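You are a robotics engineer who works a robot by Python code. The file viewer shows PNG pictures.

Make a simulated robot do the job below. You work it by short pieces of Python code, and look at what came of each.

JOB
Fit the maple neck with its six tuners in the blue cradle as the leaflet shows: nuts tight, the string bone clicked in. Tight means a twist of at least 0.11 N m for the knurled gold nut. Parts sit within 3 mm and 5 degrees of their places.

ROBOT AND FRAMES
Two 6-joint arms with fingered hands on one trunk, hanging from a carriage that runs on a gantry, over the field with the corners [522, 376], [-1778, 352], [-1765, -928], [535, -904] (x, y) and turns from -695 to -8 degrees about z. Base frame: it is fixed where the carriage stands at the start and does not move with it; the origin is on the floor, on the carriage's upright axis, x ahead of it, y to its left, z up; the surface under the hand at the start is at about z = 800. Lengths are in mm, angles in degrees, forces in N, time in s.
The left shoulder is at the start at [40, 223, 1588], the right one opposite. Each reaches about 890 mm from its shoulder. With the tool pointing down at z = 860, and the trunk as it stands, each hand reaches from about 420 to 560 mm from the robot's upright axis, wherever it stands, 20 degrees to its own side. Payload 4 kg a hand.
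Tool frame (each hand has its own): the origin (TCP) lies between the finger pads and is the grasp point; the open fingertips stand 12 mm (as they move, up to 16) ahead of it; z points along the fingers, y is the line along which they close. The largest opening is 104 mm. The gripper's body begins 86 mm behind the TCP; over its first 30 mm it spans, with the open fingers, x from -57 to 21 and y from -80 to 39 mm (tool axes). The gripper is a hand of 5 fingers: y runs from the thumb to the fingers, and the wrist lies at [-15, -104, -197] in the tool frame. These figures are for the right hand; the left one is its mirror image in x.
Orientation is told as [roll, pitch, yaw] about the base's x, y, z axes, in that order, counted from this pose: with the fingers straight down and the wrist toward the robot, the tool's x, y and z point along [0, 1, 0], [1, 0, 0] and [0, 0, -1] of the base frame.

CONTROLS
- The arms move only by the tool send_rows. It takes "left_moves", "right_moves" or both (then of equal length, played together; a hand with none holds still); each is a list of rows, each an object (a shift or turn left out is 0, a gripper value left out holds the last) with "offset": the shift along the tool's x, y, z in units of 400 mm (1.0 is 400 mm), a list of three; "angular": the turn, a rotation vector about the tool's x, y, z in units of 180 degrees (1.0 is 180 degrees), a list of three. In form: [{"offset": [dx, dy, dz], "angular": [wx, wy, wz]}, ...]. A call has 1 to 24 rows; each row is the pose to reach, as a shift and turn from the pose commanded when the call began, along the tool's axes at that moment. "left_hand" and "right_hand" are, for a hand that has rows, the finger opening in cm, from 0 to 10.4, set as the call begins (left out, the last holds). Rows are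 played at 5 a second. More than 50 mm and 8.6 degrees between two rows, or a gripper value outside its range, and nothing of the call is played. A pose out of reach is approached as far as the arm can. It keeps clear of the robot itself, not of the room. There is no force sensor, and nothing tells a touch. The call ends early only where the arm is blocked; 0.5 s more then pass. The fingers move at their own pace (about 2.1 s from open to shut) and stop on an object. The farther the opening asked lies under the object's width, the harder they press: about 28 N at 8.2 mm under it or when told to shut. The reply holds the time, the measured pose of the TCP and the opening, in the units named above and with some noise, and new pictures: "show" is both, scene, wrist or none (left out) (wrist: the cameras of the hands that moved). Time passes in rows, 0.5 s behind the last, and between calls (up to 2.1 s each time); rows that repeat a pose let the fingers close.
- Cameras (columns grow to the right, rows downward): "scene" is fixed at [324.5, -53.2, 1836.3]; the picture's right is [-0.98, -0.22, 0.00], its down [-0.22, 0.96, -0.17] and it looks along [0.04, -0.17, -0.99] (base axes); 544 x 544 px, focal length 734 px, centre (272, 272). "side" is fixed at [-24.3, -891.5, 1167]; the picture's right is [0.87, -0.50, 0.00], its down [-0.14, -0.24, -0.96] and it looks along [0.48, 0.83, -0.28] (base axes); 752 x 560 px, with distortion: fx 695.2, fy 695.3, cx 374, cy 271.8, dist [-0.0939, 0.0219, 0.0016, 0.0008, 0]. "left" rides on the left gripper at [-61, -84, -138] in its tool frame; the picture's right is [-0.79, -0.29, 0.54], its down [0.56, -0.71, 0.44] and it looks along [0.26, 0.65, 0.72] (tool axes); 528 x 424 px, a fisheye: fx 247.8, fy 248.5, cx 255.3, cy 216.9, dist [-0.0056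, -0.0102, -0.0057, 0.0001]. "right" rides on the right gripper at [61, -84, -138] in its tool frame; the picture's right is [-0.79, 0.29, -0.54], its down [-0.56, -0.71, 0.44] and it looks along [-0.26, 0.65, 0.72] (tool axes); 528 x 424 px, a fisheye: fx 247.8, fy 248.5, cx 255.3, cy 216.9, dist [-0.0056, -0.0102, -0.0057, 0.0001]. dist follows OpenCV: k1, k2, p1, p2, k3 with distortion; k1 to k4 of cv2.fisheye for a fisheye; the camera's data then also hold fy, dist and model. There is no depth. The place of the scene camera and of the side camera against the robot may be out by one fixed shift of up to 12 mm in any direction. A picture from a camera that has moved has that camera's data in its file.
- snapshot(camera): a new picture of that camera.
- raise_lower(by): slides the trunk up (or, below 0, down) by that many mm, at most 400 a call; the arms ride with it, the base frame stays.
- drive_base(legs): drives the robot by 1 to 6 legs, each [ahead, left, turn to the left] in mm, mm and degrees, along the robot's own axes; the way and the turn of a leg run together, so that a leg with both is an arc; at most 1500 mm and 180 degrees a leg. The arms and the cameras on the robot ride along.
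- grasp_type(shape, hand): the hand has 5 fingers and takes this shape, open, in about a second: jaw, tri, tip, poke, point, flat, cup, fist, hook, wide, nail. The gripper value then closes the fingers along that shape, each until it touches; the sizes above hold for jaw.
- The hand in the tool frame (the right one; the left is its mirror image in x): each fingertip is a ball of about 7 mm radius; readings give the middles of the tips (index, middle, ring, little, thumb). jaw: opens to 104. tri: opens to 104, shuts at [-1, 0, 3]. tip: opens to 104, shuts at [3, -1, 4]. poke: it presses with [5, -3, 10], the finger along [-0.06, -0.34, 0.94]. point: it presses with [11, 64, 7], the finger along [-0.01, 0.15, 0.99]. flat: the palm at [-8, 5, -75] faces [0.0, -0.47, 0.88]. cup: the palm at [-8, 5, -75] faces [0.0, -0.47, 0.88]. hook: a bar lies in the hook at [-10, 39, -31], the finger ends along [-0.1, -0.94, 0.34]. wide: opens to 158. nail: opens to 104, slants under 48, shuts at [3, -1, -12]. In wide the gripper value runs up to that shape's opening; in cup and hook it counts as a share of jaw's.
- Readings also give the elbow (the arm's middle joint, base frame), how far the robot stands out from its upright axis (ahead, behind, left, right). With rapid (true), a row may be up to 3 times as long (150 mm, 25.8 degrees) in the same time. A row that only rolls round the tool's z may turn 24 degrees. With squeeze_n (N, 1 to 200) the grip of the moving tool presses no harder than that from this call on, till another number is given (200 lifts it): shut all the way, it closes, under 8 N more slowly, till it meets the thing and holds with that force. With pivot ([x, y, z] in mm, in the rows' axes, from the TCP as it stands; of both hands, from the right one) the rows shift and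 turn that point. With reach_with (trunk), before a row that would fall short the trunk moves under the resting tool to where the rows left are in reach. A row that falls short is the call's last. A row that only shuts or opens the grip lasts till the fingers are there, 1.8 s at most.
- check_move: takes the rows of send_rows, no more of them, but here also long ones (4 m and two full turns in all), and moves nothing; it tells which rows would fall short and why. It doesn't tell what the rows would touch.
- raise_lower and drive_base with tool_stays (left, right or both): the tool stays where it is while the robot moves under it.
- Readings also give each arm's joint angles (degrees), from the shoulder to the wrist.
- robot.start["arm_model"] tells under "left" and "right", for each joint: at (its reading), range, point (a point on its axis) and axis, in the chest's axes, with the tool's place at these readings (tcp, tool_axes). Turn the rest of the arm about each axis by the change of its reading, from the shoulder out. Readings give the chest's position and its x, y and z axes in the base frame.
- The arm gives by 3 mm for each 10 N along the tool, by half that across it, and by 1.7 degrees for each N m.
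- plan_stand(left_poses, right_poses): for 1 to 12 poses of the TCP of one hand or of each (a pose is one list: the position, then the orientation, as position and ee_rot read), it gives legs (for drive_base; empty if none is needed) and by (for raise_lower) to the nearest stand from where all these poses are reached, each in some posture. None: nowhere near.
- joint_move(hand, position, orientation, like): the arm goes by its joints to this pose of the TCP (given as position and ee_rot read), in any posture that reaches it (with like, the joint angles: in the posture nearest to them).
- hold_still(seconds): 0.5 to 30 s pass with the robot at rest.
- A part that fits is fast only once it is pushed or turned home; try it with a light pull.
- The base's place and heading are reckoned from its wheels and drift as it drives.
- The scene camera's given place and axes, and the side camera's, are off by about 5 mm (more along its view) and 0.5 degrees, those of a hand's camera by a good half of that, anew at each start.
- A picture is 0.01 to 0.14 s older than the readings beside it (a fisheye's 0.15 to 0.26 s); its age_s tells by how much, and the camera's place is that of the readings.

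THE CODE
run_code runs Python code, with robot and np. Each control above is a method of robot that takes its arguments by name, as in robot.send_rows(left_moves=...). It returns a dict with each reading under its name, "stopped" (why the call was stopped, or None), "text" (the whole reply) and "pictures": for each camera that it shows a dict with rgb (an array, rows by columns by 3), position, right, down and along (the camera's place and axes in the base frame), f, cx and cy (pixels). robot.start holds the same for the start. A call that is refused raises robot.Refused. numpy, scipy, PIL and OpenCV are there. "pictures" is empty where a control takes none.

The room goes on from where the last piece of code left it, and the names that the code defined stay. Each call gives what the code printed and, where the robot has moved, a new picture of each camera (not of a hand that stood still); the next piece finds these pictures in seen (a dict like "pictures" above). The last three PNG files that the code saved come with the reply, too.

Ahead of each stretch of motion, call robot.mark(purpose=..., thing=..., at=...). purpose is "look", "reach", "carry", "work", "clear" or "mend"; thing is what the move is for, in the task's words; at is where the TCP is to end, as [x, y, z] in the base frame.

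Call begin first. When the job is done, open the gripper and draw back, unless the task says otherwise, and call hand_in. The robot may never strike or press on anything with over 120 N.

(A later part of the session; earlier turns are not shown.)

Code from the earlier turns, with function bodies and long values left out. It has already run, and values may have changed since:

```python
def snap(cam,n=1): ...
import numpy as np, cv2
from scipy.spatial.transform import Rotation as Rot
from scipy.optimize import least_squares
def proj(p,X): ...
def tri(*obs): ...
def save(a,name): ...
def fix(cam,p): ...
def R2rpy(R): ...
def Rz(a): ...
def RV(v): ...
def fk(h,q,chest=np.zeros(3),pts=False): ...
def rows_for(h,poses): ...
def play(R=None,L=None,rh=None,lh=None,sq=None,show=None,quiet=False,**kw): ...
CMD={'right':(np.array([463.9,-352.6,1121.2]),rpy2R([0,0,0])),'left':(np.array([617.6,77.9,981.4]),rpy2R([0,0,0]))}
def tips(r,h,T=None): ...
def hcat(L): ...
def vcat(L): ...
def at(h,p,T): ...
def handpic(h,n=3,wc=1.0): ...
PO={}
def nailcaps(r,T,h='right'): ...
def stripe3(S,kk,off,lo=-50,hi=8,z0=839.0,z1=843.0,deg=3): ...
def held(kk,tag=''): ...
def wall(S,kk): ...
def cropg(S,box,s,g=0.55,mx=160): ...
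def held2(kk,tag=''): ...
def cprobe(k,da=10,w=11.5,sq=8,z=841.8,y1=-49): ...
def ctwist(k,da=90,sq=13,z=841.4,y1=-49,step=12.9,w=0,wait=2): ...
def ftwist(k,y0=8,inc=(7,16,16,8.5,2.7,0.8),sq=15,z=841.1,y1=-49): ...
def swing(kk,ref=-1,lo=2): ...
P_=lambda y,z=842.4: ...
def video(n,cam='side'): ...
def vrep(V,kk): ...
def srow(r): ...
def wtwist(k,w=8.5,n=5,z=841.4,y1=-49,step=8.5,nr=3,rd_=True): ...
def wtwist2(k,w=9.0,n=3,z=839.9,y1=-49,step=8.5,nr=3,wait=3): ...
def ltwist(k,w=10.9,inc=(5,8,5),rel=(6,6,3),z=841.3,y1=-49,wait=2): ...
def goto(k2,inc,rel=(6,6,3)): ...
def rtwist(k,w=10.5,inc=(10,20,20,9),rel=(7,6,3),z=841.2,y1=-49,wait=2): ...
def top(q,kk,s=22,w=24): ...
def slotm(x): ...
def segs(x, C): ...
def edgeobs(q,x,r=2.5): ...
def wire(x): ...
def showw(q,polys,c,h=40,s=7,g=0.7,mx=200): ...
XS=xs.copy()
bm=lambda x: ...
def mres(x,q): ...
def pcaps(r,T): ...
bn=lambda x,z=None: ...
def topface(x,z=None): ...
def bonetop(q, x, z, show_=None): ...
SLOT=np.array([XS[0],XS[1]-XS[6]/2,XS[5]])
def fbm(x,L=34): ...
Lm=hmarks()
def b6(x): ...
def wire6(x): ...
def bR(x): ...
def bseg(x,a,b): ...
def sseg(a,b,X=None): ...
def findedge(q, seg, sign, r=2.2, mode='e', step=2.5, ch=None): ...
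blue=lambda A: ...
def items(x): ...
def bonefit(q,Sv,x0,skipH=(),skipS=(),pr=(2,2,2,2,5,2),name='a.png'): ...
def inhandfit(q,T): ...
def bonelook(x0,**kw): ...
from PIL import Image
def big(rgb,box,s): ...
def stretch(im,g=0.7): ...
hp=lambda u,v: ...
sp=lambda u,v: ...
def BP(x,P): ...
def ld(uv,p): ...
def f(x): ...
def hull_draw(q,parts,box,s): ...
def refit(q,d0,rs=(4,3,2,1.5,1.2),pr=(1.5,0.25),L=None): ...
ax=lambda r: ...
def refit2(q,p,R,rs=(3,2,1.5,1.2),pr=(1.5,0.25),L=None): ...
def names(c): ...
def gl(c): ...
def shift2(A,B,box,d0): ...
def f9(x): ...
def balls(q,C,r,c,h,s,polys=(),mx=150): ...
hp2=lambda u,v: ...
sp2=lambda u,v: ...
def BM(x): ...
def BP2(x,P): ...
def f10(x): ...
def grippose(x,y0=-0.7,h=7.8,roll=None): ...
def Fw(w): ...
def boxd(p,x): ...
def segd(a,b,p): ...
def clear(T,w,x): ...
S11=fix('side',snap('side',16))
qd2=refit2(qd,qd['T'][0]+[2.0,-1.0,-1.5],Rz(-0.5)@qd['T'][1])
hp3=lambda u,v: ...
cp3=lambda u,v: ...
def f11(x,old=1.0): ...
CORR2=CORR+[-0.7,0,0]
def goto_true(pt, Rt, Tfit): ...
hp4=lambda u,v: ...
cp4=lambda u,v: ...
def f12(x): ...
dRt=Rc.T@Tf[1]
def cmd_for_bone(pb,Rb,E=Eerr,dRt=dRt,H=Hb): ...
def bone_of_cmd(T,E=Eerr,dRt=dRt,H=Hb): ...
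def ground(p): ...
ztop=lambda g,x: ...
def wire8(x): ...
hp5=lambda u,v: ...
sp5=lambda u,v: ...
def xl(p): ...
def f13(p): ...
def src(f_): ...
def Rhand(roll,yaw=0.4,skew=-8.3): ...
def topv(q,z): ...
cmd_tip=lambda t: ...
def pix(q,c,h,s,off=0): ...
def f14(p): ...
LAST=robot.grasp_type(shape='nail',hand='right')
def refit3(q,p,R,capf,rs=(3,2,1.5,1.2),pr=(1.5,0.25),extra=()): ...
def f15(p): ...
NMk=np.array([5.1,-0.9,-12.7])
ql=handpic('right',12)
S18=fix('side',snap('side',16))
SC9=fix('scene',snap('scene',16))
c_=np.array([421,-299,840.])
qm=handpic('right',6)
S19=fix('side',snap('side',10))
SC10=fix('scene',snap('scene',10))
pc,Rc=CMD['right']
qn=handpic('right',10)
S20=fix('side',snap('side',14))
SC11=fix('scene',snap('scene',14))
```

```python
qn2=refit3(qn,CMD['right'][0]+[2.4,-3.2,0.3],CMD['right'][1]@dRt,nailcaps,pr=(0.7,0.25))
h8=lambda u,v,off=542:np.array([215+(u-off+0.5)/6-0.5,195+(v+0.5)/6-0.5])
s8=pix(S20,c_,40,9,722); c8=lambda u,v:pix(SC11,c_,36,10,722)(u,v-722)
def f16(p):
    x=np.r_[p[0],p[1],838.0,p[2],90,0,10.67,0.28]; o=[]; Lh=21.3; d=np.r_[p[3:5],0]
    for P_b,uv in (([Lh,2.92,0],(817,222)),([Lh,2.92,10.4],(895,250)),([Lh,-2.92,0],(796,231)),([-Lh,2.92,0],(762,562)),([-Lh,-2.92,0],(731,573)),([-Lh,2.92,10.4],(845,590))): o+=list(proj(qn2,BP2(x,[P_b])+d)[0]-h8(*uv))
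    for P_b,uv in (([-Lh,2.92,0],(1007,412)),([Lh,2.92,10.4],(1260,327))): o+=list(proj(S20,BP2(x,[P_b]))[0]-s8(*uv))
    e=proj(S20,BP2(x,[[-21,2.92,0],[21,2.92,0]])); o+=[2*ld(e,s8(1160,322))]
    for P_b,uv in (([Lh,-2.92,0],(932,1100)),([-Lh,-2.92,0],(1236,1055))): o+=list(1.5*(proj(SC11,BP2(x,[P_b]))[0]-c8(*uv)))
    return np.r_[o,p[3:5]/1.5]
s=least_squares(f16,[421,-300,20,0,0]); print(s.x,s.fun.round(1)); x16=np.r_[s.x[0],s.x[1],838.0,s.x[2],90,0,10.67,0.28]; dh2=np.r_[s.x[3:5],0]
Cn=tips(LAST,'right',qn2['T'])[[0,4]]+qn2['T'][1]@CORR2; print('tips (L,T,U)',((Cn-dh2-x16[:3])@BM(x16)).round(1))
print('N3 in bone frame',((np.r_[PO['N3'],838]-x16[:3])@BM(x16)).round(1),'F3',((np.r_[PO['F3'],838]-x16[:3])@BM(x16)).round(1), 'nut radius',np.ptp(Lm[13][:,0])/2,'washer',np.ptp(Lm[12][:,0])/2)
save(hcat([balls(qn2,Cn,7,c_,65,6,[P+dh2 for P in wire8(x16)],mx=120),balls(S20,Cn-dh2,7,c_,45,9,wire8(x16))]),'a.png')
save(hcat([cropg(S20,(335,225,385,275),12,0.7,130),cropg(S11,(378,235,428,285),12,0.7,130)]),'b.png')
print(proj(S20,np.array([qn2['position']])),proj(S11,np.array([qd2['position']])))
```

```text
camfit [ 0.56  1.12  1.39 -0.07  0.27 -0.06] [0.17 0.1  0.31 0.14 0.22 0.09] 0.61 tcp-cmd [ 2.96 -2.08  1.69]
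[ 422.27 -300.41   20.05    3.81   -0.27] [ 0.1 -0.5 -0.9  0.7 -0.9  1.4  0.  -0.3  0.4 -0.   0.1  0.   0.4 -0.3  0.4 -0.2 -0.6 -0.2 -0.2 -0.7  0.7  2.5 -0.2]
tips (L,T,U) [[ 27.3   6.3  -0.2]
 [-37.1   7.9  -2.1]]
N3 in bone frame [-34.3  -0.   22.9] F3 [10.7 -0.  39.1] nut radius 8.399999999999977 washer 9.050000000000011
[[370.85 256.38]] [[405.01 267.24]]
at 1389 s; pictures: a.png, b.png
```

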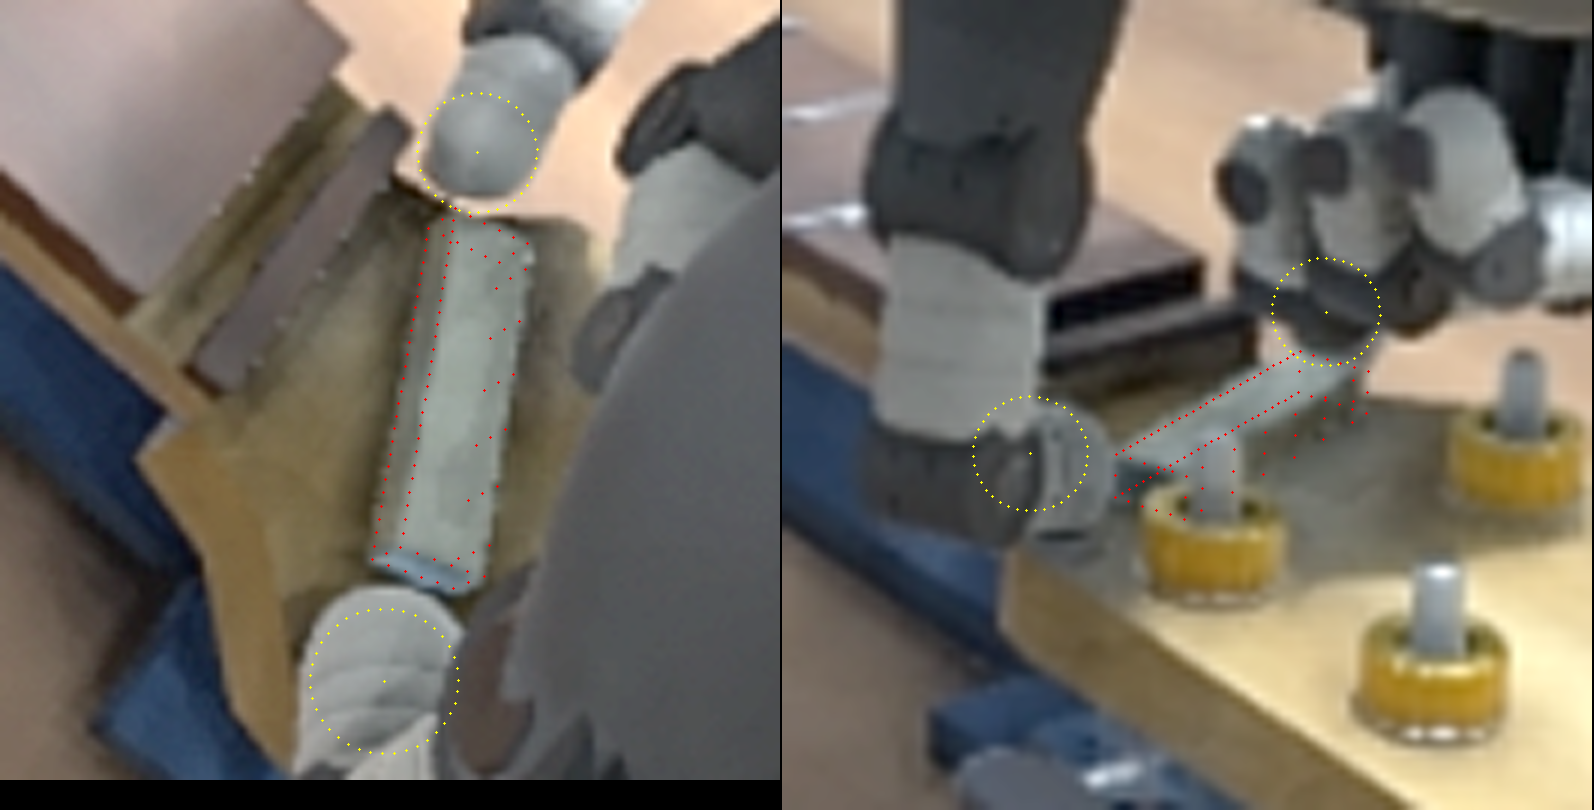

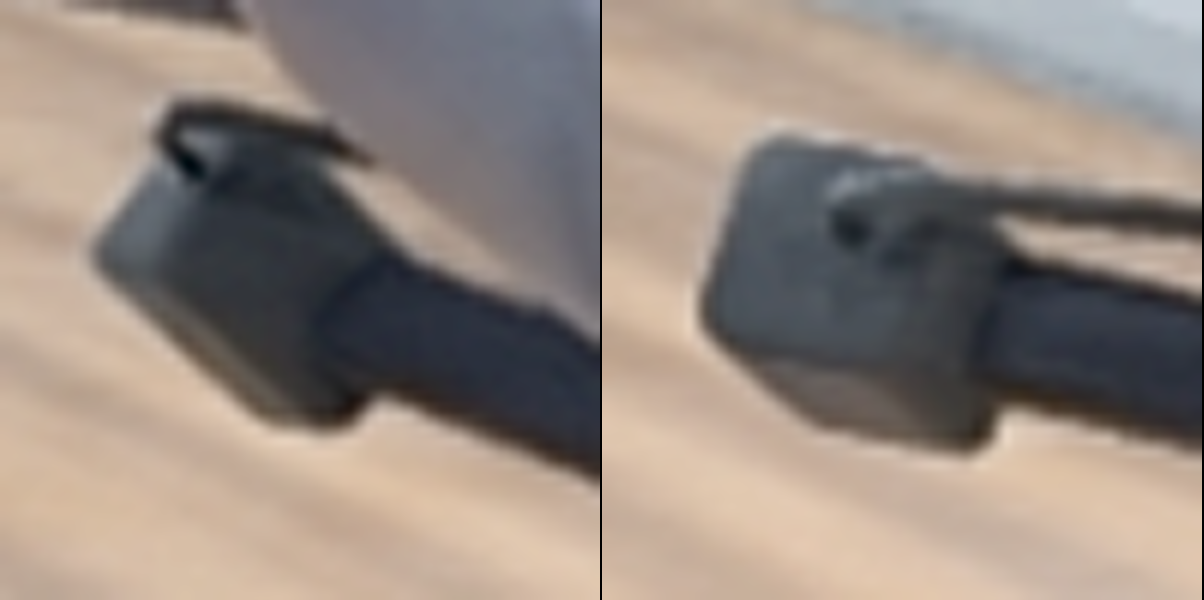

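```python
pc,Rc=CMD['right']; Lb,Ub=BM(x16)[:,0],BM(x16)[:,2]
m0=pc+Rc@NMk; Rg=Rz(0.5)@Rc; m1=m0+6.2*Ub+0.8*Lb; pg=m1-Rg@NMk; pg[2]=827.5
P=[(pc+(pg-pc)*[0.35,0.35,0]+[0,0,1.2],Rg),(pc+(pg-pc)*[0.85,0.85,0]+[0,0,1.2],Rg),(pg+[0,0,1.5],Rg),(pg,Rg)]
robot.mark(purpose='mend',thing='string bone',at=[float(v) for v in pg])
r=play(R=P,quiet=True)
print(LAST['stopped'],LAST['clock'],LAST['right_position'],pg.round(1),LAST['right_ee_rot'],LAST['right_gripper_width'],LAST['right_fingertips'])
qo=handpic('right',10); S21=fix('side',snap('side',14)); SC12=fix('scene',snap('scene',14))
save(hcat([cropg(ql['raw'],(215,195,305,335),6,0.7,110),cropg(qo['raw'],(215,195,305,335),6,0.7,110)]),'a.png')
save(vcat([hcat([showw(S18,[],c_,40,9,mx=150),showw(S21,[],c_,40,9,mx=150)]),hcat([showw(SC9,[],c_,h=36,s=10,mx=170),showw(SC12,[],c_,h=36,s=10,mx=170)])]),'b.png')
```

```text
None 1390.2 [425.0, -310.8, 830.2] [ 424.1 -308.4  827.5] [0.0, -1.2, 11.9] 48.7 [[8.9, 30.8, -11.0], [-10.3, -3.6, -46.8], [-26.4, -6.8, -54.9], [-42.0, -10.1, -61.2], [-0.3, -32.9, -13.5]]
at 1390 s; pictures: scene, right, side, a.png, b.png
```

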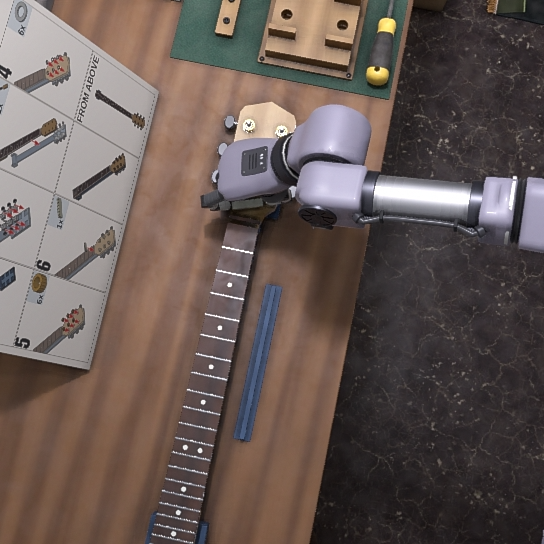

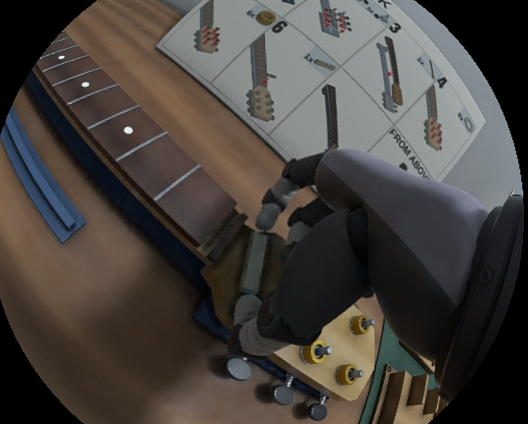

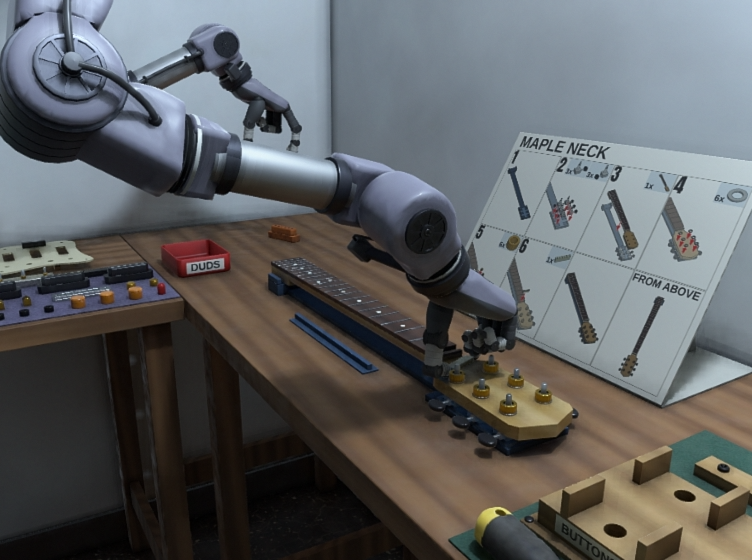

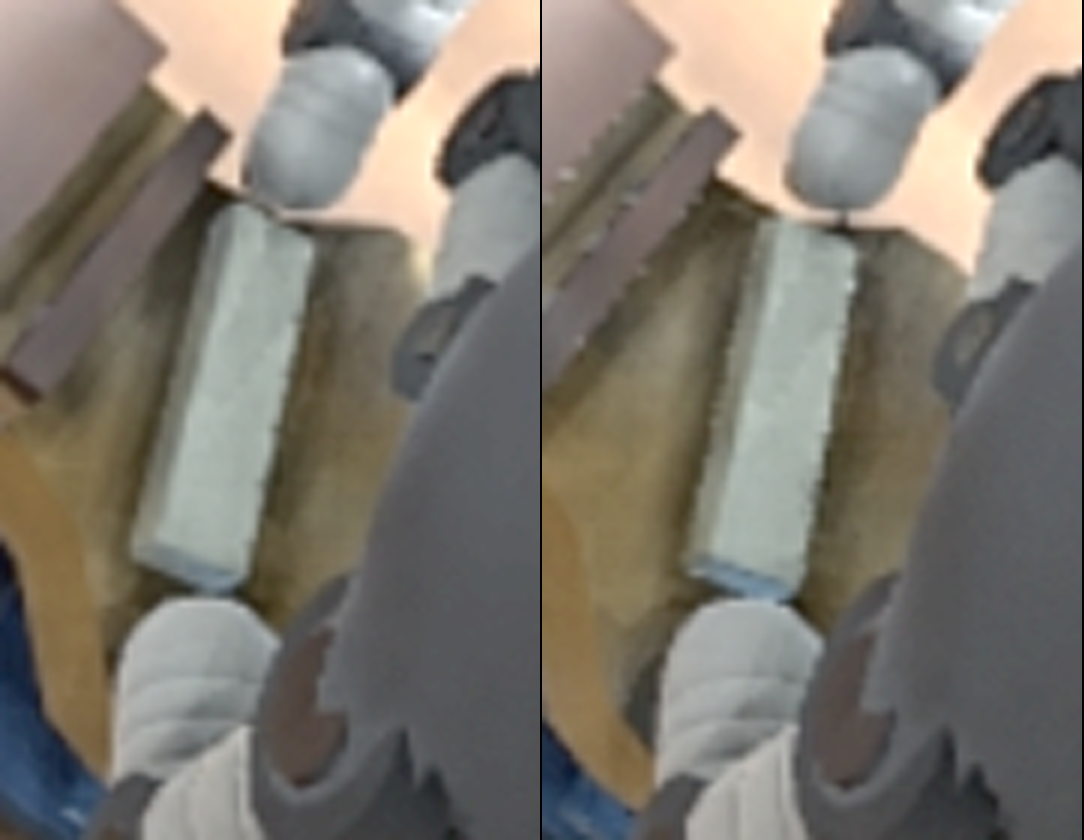

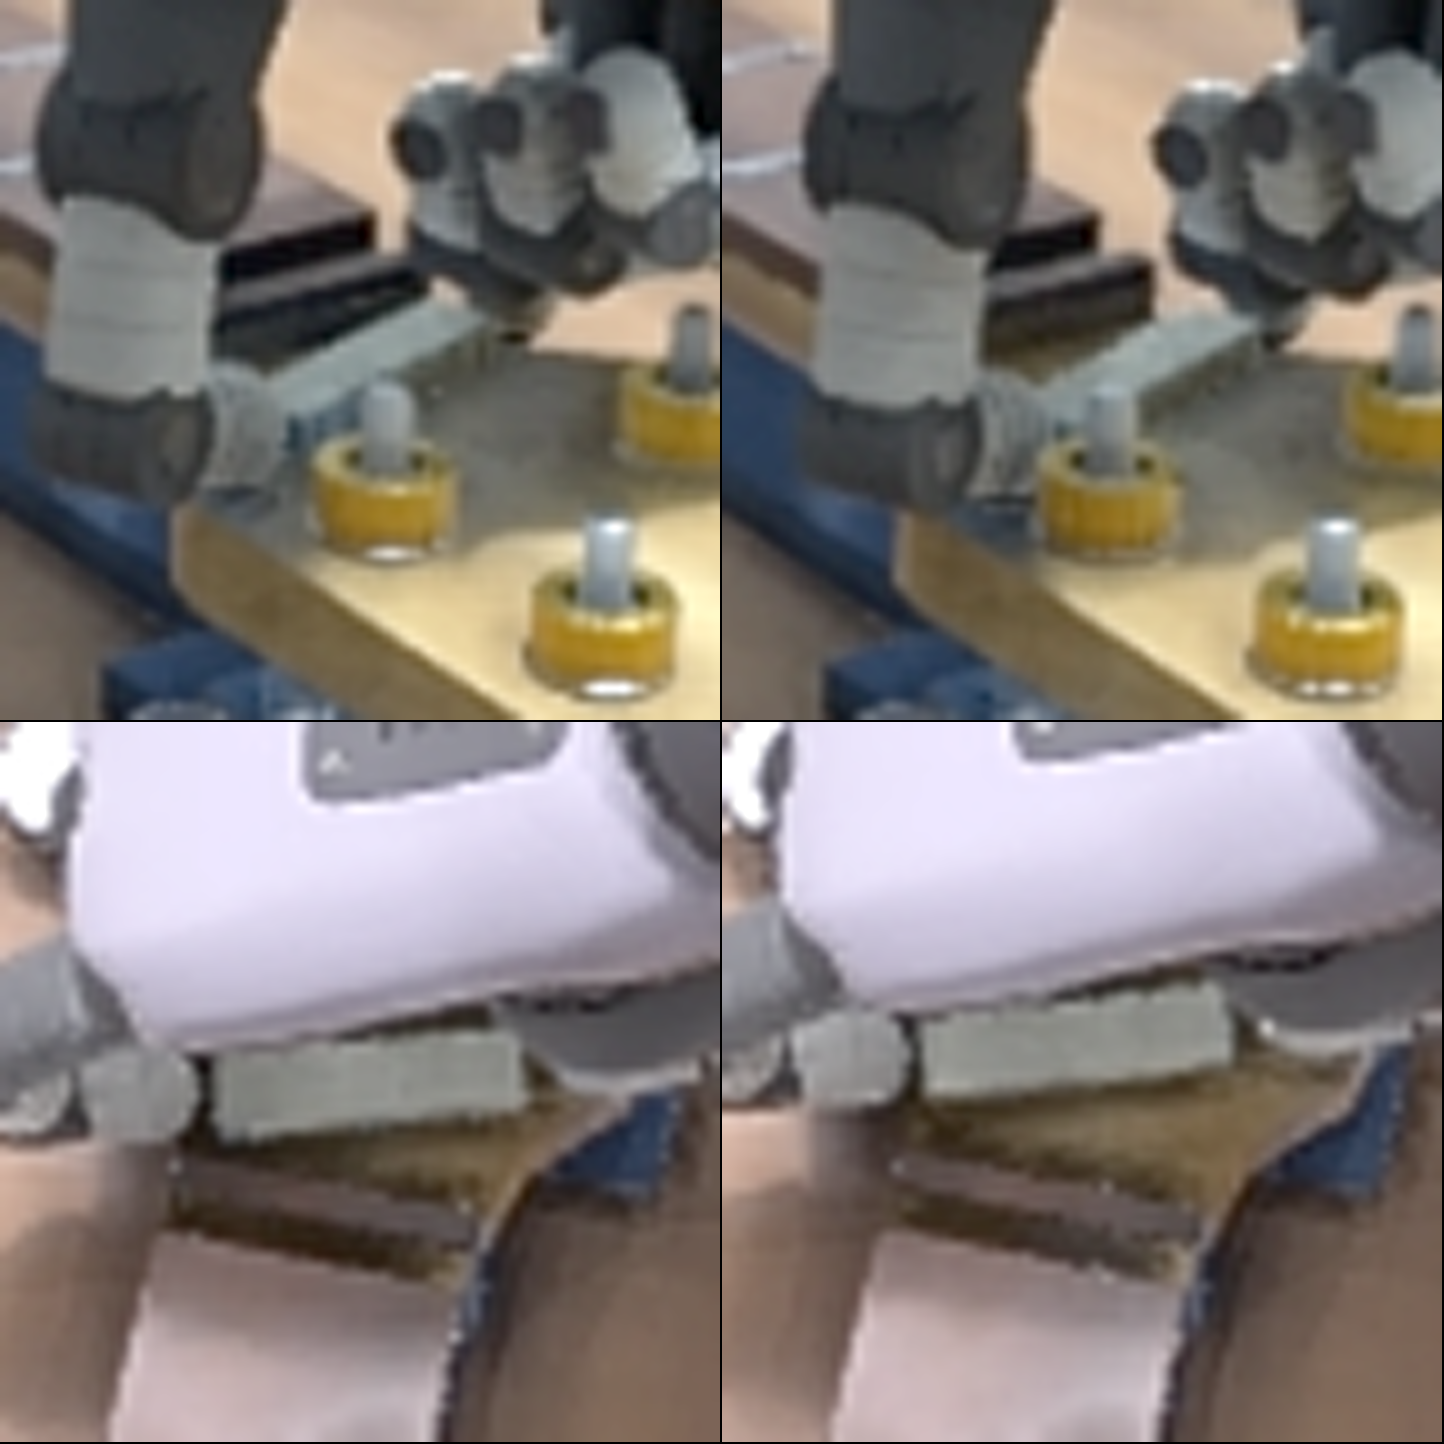

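```python
pc,Rc=CMD['right']; EF=np.array([2.1,-1.9,0.4])
pg=pc+0.9*Ub+[0,0,0.4]
Hn=((x16[:3]-(pg+EF+[0,0,1.2]))@Rc,Rc.T@BM(x16)); print('bone in tool',Hn[0].round(1),'pinch point',(Hn[0]+Hn[1]@[0,0,6]).round(1))
def cmd_edge(edge,lean,yaw=XS[2],H=None,E=None):
    H=H or Hn; E=EF if E is None else E
    Rb=Rz(yaw)@RV([lean,0,0]); pb=np.array(edge,float)-Rb@[0,-2.92,0]; Rt=Rb@H[1].T; return pb-Rt@H[0]-E,Rt
G=cmd_edge([421.0,SLOT[1]-2.7,851.4],21); print(G[0].round(1),R2rpy(G[1]))
PV=Hn[0]+Hn[1]@[0,0,6]
def about(piv,R): return (np.array(piv)-R@PV-EF,R)
piv0=pg+EF+Rc@PV; piv1=G[0]+EF+G[1]@PV; rv=Rot.from_matrix(G[1]@Rc.T).as_rotvec(); print(piv0,piv1,np.degrees(np.linalg.norm(rv)))
P=[(pg,Rc)]*4+[about(piv0+[0,0,6],Rc),about(piv0+[0,0.5,14],Rot.from_rotvec(rv*0.03).as_matrix()@Rc)]
for f_,g_,zz in ((0.12,0.08,857),(0.23,0.2,861),(0.345,0.35,863),(0.46,0.5,863.5),(0.575,0.64,863.5),(0.69,0.77,863),(0.8,0.88,862),(0.9,0.96,860.5),(0.975,1,859),(1,1,piv1[2])):
    P.append(about(np.r_[piv0[:2]+(piv1[:2]-piv0[:2])*g_,zz],Rot.from_rotvec(rv*f_).as_matrix()@Rc))
print(robot.check_move(right_moves=rows_for('right',P))['text'][:300])
prev=CMD['right']
for T in P:
    Rb=T[1]@Hn[1]; pb=T[0]+EF+T[1]@Hn[0]; C=np.array([[a,b,c] for a in(-21,0,21) for b in(-2.9,2.9) for c in(0,10.6)])@Rb.T+pb
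    cam=T[0]+T[1]@np.array([64,-92,-147.])
    print(round(np.degrees(Rot.from_matrix(T[1]@prev[1].T).magnitude()),1),round(np.linalg.norm(T[0]-prev[0]),1),'bone low',C[:,2].min().round(1),'y',C[:,1].min().round(1),C[:,1].max().round(1),'cam',cam.round(0)); prev=T
Proll=P
```

```text
bone in tool [11.5 -1.8 -8.5] pinch point [ 5.5 -0.9 -8.5]
[ 419.3 -285.6  859.8] [-68.82  -7.98  -1.3 ]
[ 424.32 -306.05  836.8 ] [ 421.   -277.6   858.05] 71.4122923454978
every row is in reach
right fingertips at the last pose, as now bent (base frame): [[453.0, -275.0, 861.0], [414.0, -247.0, 886.0], [409.0, -245.0, 903.0], [404.0, -244.0, 920.0], [388.0, -275.0, 861.0]]
0.0 1.0 bone low 833.9 y -317.6 -293.2 cam [ 318. -267.  973.]
0.0 0.0 bone low 833.9 y -317.6 -293.2 cam [ 318. -267.  973.]
0.0 0.0 bone low 833.9 y -317.6 -293.2 cam [ 318. -267.  973.]
0.0 0.0 bone low 833.9 y -317.6 -293.2 cam [ 318. -267.  973.]
0.0 6.0 bone low 839.9 y -317.6 -293.2 cam [ 318. -267.  979.]
2.1 8.2 bone low 847.6 y -317.0 -292.8 cam [ 318. -261.  985.]
6.4 6.9 bone low 852.8 y -315.0 -291.3 cam [ 316. -242.  984.]
7.9 5.5 bone low 855.8 y -311.1 -288.3 cam [ 315. -219.  976.]
8.2 4.6 bone low 856.9 y -306.2 -284.7 cam [ 315. -196.  963.]
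8.2 4.0 bone low 856.8 y -301.2 -281.3 cam [ 316. -176.  946.]
8.2 3.7 bone low 856.3 y -296.3 -278.3 cam [ 318. -158.  927.]
8.2 3.5 bone low 855.7 y -291.6 -275.7 cam [ 321. -144.  906.]
7.9 3.1 bone low 854.7 y -287.5 -273.7 cam [ 324. -133.  884.]
7.1 2.4 bone low 853.4 y -284.2 -272.6 cam [ 328. -126.  863.]
5.4 1.4 bone low 852.2 y -282.4 -272.3 cam [ 332. -124.  847.]
1.8 0.7 bone low 851.4 y -282.1 -272.6 cam [ 333. -123.  841.]
at 1390 s; pictures: scene, side
```

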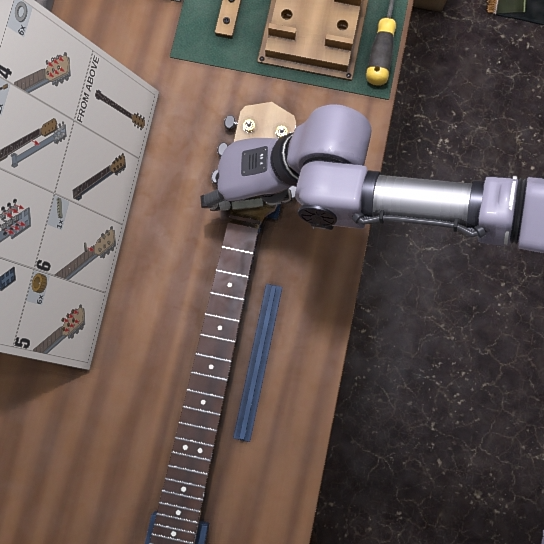

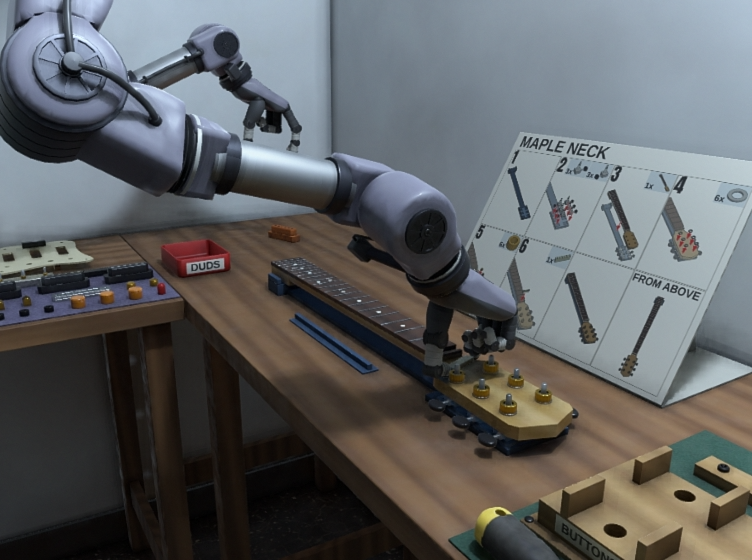

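```python
robot.mark(purpose='mend',thing='string bone',at=[float(v) for v in pg])
r=play(R=Proll[:3],rh=31,sq=4,quiet=True); print(LAST['clock'],LAST['right_gripper_width'],LAST['right_position'])
if LAST['right_gripper_width']>42.0:
    r=play(R=Proll[:1],quiet=True); print(LAST['clock'],LAST['right_gripper_width'])
if 34<LAST['right_gripper_width']<42.0:
    robot.mark(purpose='carry',thing='string bone',at=[float(v) for v in Proll[-1][0]])
    r=play(R=Proll[4:],quiet=True)
    print(LAST['stopped'],LAST['clock'],LAST['right_position'],CMD['right'][0].round(1),LAST['right_ee_rot'],LAST['right_gripper_width'],LAST['right_fingertips'],LAST['right_joint angles'])
S22=fix('side',snap('side',3)); qp=handpic('right',2); SC13=fix('scene',snap('scene',2))
c_=SLOT+[0,0,10]
save(hcat([showw(S22,[],c_,40,10,mx=170),showw(SC13,[],c_,h=36,s=10,mx=170)]),'b.png')
save(cropg(qp['raw'],(200,190,320,340),6,0.7,150),'a.png')
```

```text
1392.0 35.0 [426.7, -310.0, 829.8]
None 1394.8 [421.2, -287.8, 861.2] [ 419.3 -285.6  859.8] [-68.8, -8.1, -1.2] 33.6 [[7.7, 22.3, -11.9], [-9.9, -3.6, -55.2], [-27.2, -5.2, -62.2], [-42.5, -8.7, -67.3], [-0.5, -25.4, -12.7]] [-13.0, -0.1, 0.0, 63.3, -107.9, -52.8, 61.2]
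at 1395 s; pictures: scene, right, side, b.png, a.png
```

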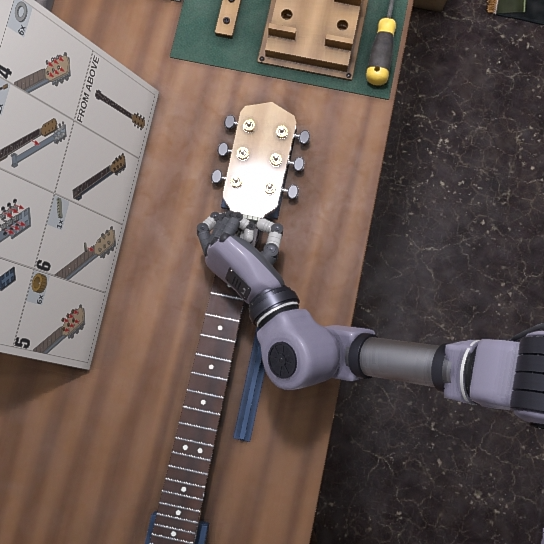

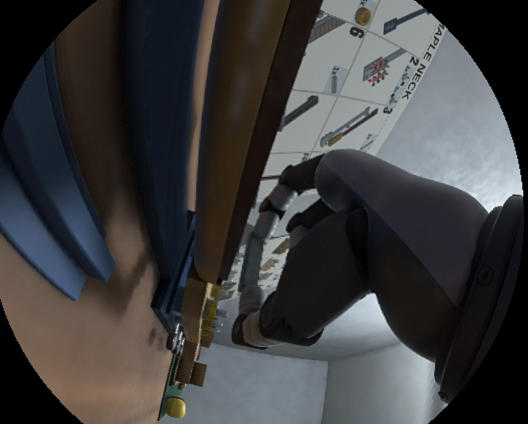

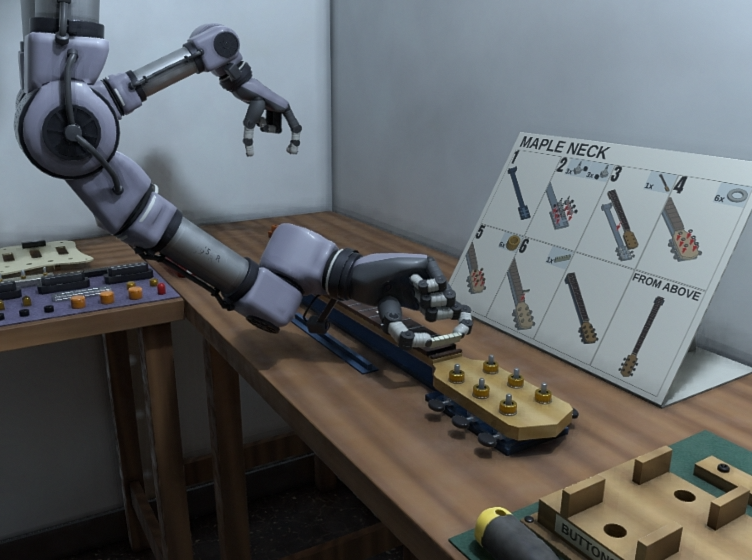

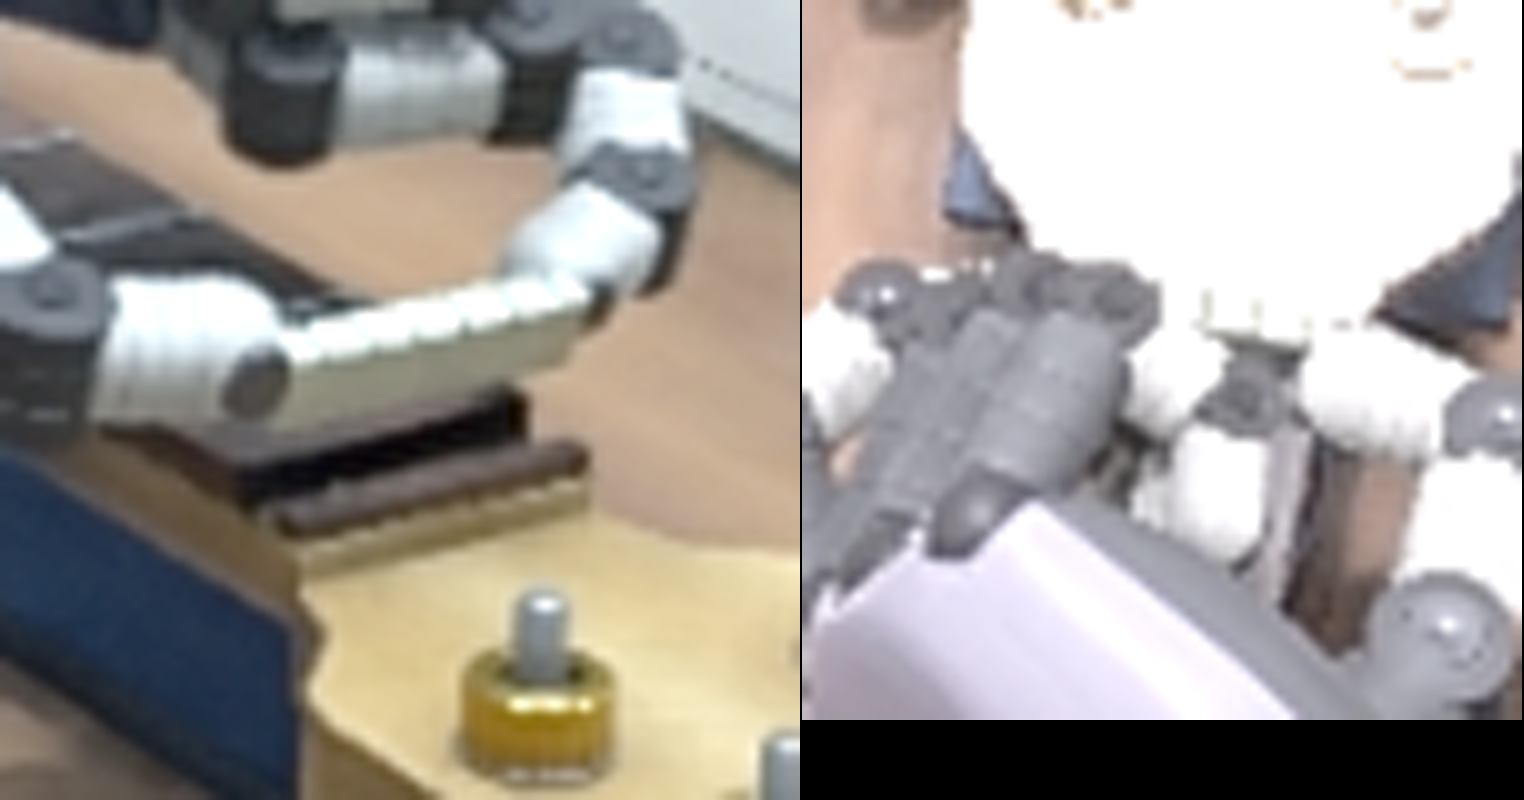

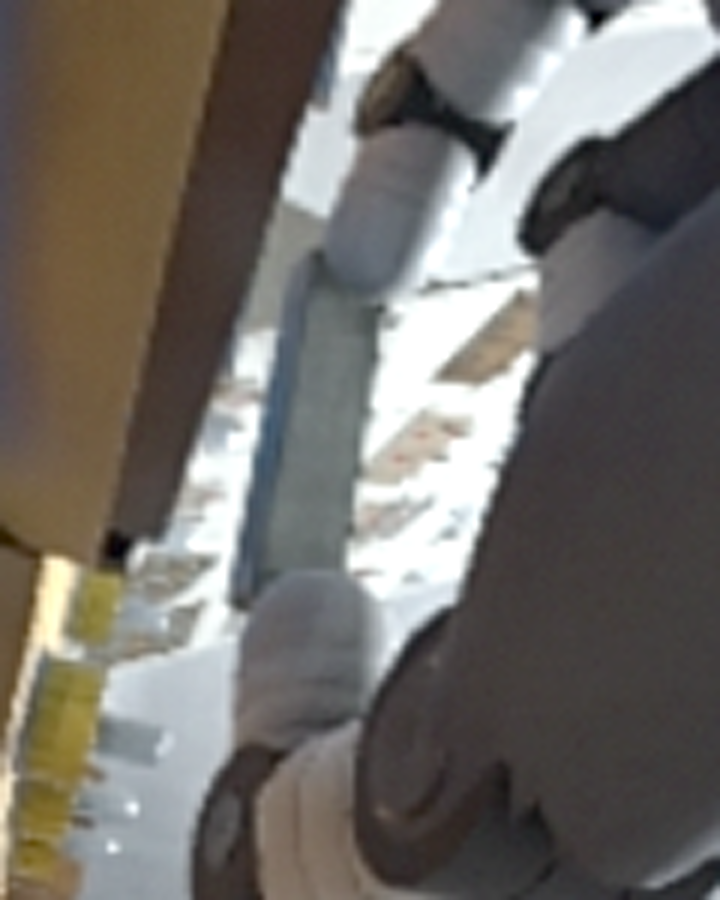

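```python
S22=fix('side',snap('side',20)); qp=handpic('right',16); SC13=fix('scene',snap('scene',16))
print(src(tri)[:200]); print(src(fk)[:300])
def tri2(qa_,ua,qb_,ub):
    f_=lambda p:np.r_[proj(qa_,p[None])[0]-ua,proj(qb_,p[None])[0]-ub]
    s=least_squares(f_,[350.,-150,860]); return s.x.round(1),s.fun.round(1)
print('housing cap',tri2(S22,(264,323),SC13,(347,356)))
print(qp['T'][0],qp['T'][0]-CMD['right'][0])
Rfit=CMD['right'][1]@dRt; pfit=CMD['right'][0]+EF-CMD['right'][1]@CORR2
qp1=fix('right',at('right',qp['raw'],(pfit,Rfit))); qp1.update(T=(pfit,Rfit),raw=qp['raw'],h='right')
Tn=CMD['right']; Rb=Tn[1]@Hn[1]; xb=np.r_[Tn[0]+EF+Tn[1]@Hn[0],XS[2],21,0,10.67,0.28]; print(xb)
a=hull_draw(qp1,Lm[:12:2]+Lm[13::2]+fbm(XS),(180,180,300,360),6)
save(hcat([a,cropg(qp['raw'],(180,180,300,360),6,0.6,200)]),'a.png')
save(vcat([showw(S22,wire8(xb)+wire(XS)[12:],SLOT+[0,0,9],30,14,mx=230)[100:740],showw(S22,[],SLOT+[0,0,9],30,14,mx=230)[100:740]]),'b.png')
stretch(big(S22['rgb'],(220,260,400,390),6)).save('c.png')
```

```text
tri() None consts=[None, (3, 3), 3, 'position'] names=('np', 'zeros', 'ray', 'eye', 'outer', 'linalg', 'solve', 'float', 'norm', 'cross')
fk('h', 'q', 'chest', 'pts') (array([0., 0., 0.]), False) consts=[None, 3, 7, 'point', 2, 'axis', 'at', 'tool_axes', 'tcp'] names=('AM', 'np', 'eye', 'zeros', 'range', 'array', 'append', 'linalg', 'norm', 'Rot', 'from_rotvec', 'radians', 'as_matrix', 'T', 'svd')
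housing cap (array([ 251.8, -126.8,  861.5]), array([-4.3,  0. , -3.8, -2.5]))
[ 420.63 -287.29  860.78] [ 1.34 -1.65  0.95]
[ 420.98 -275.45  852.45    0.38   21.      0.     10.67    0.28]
at 1395 s; pictures: a.png, b.png, c.png
```

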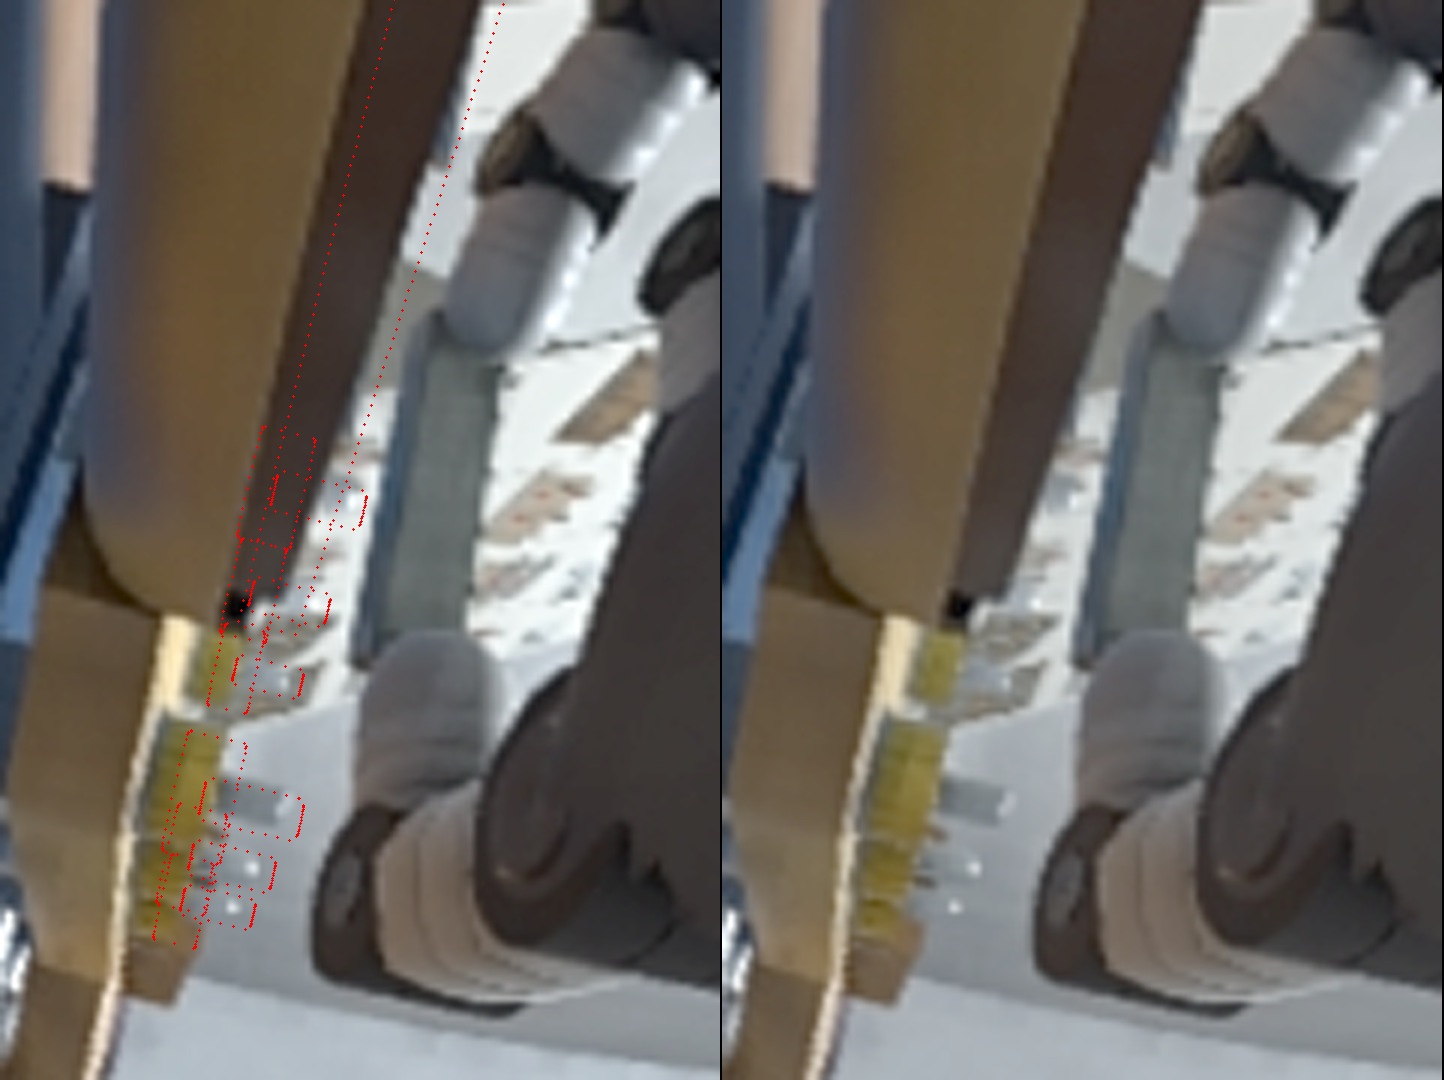

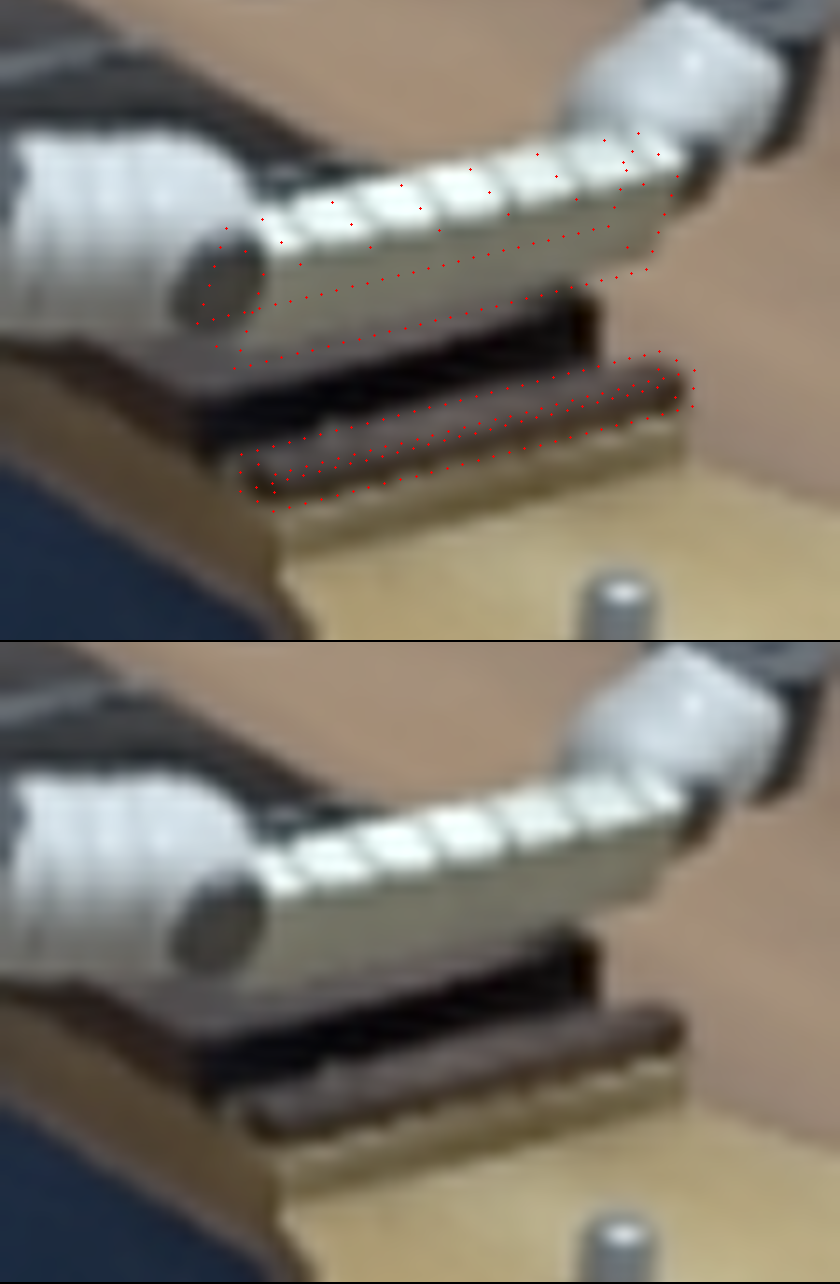

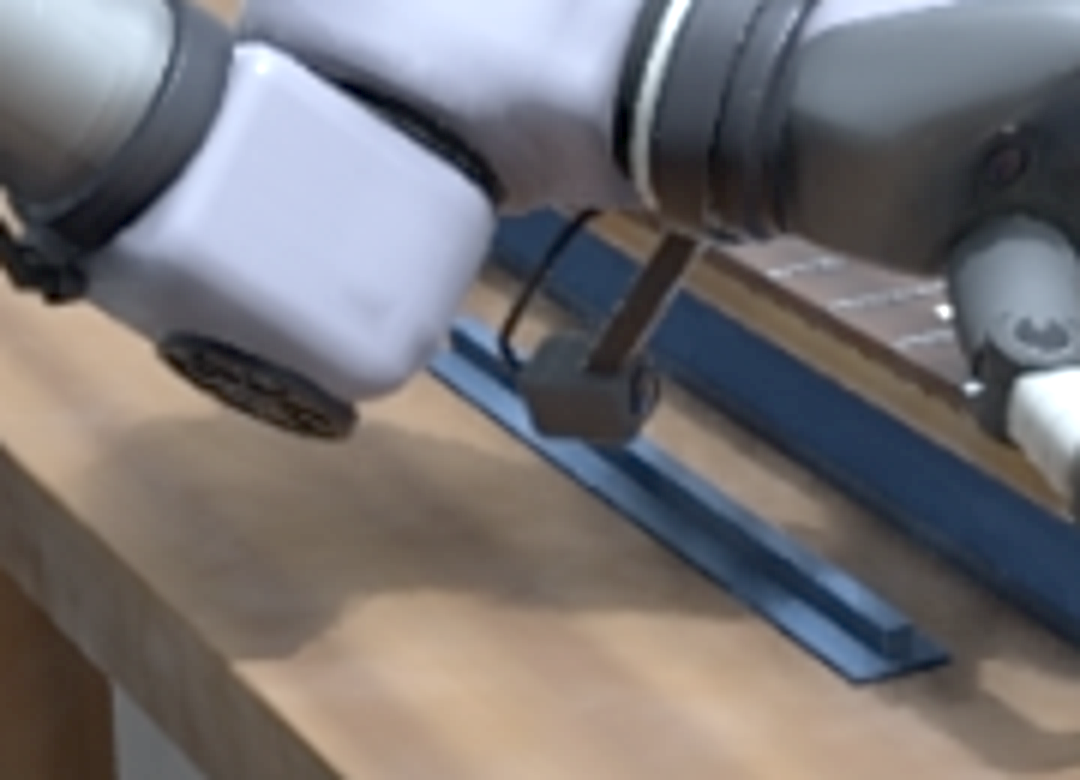

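```python
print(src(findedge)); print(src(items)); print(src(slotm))
A=big(qp['raw']['rgb'],(210,266,252,302),24); a=np.asarray(A).astype(float); Image.fromarray((255*np.clip(a/200,0,1)**0.55).astype(np.uint8)).save('a.png')
A=big(qp['raw']['rgb'],(238,224,274,256),24); a=np.asarray(A).astype(float); Image.fromarray((255*np.clip(a/200,0,1)**0.55).astype(np.uint8)).save('b.png')
save(hcat([showw(SC13,[],SLOT+[0,-8,14],22,16,g=1.6,mx=255),showw(SC13,wire8(xb)+wire(XS)[12:],SLOT+[0,-8,14],22,16,g=1.6,mx=255)]),'c.png')
```

```text
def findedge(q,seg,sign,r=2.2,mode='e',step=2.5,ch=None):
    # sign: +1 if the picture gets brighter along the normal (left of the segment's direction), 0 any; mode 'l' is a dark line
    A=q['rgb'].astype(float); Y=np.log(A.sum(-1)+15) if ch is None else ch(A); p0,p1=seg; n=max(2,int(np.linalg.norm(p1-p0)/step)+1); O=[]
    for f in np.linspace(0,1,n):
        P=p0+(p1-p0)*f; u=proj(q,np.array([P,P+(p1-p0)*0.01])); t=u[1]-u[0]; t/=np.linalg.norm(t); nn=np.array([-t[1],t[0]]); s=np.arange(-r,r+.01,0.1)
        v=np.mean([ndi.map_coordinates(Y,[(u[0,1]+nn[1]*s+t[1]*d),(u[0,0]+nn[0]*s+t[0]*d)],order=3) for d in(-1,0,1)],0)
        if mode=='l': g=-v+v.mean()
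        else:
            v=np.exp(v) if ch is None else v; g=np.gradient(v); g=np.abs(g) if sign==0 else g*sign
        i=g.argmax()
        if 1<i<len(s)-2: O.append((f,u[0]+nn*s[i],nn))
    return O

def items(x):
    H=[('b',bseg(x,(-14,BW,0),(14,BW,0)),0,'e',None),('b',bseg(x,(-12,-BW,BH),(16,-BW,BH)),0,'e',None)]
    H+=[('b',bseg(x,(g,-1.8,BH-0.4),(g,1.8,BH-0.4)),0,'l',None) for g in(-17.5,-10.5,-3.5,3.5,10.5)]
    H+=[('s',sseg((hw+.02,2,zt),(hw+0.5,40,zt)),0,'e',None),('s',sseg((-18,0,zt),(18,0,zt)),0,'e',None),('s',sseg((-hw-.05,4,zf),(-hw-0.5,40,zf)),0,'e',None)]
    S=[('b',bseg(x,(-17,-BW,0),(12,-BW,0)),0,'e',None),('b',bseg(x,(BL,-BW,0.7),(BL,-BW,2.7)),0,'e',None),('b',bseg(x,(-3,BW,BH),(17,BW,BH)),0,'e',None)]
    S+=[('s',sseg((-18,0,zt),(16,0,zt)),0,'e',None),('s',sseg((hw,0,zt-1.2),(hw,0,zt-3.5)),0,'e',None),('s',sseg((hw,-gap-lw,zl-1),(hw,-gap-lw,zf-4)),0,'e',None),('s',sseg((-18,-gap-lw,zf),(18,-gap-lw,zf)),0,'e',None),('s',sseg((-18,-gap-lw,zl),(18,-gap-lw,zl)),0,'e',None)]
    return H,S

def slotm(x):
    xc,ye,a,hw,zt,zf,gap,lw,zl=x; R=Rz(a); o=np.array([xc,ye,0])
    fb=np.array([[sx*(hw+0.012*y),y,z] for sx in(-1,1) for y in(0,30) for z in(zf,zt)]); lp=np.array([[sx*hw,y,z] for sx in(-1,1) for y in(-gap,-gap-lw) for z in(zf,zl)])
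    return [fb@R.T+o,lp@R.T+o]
at 1395 s; pictures: a.png, b.png, c.png
```

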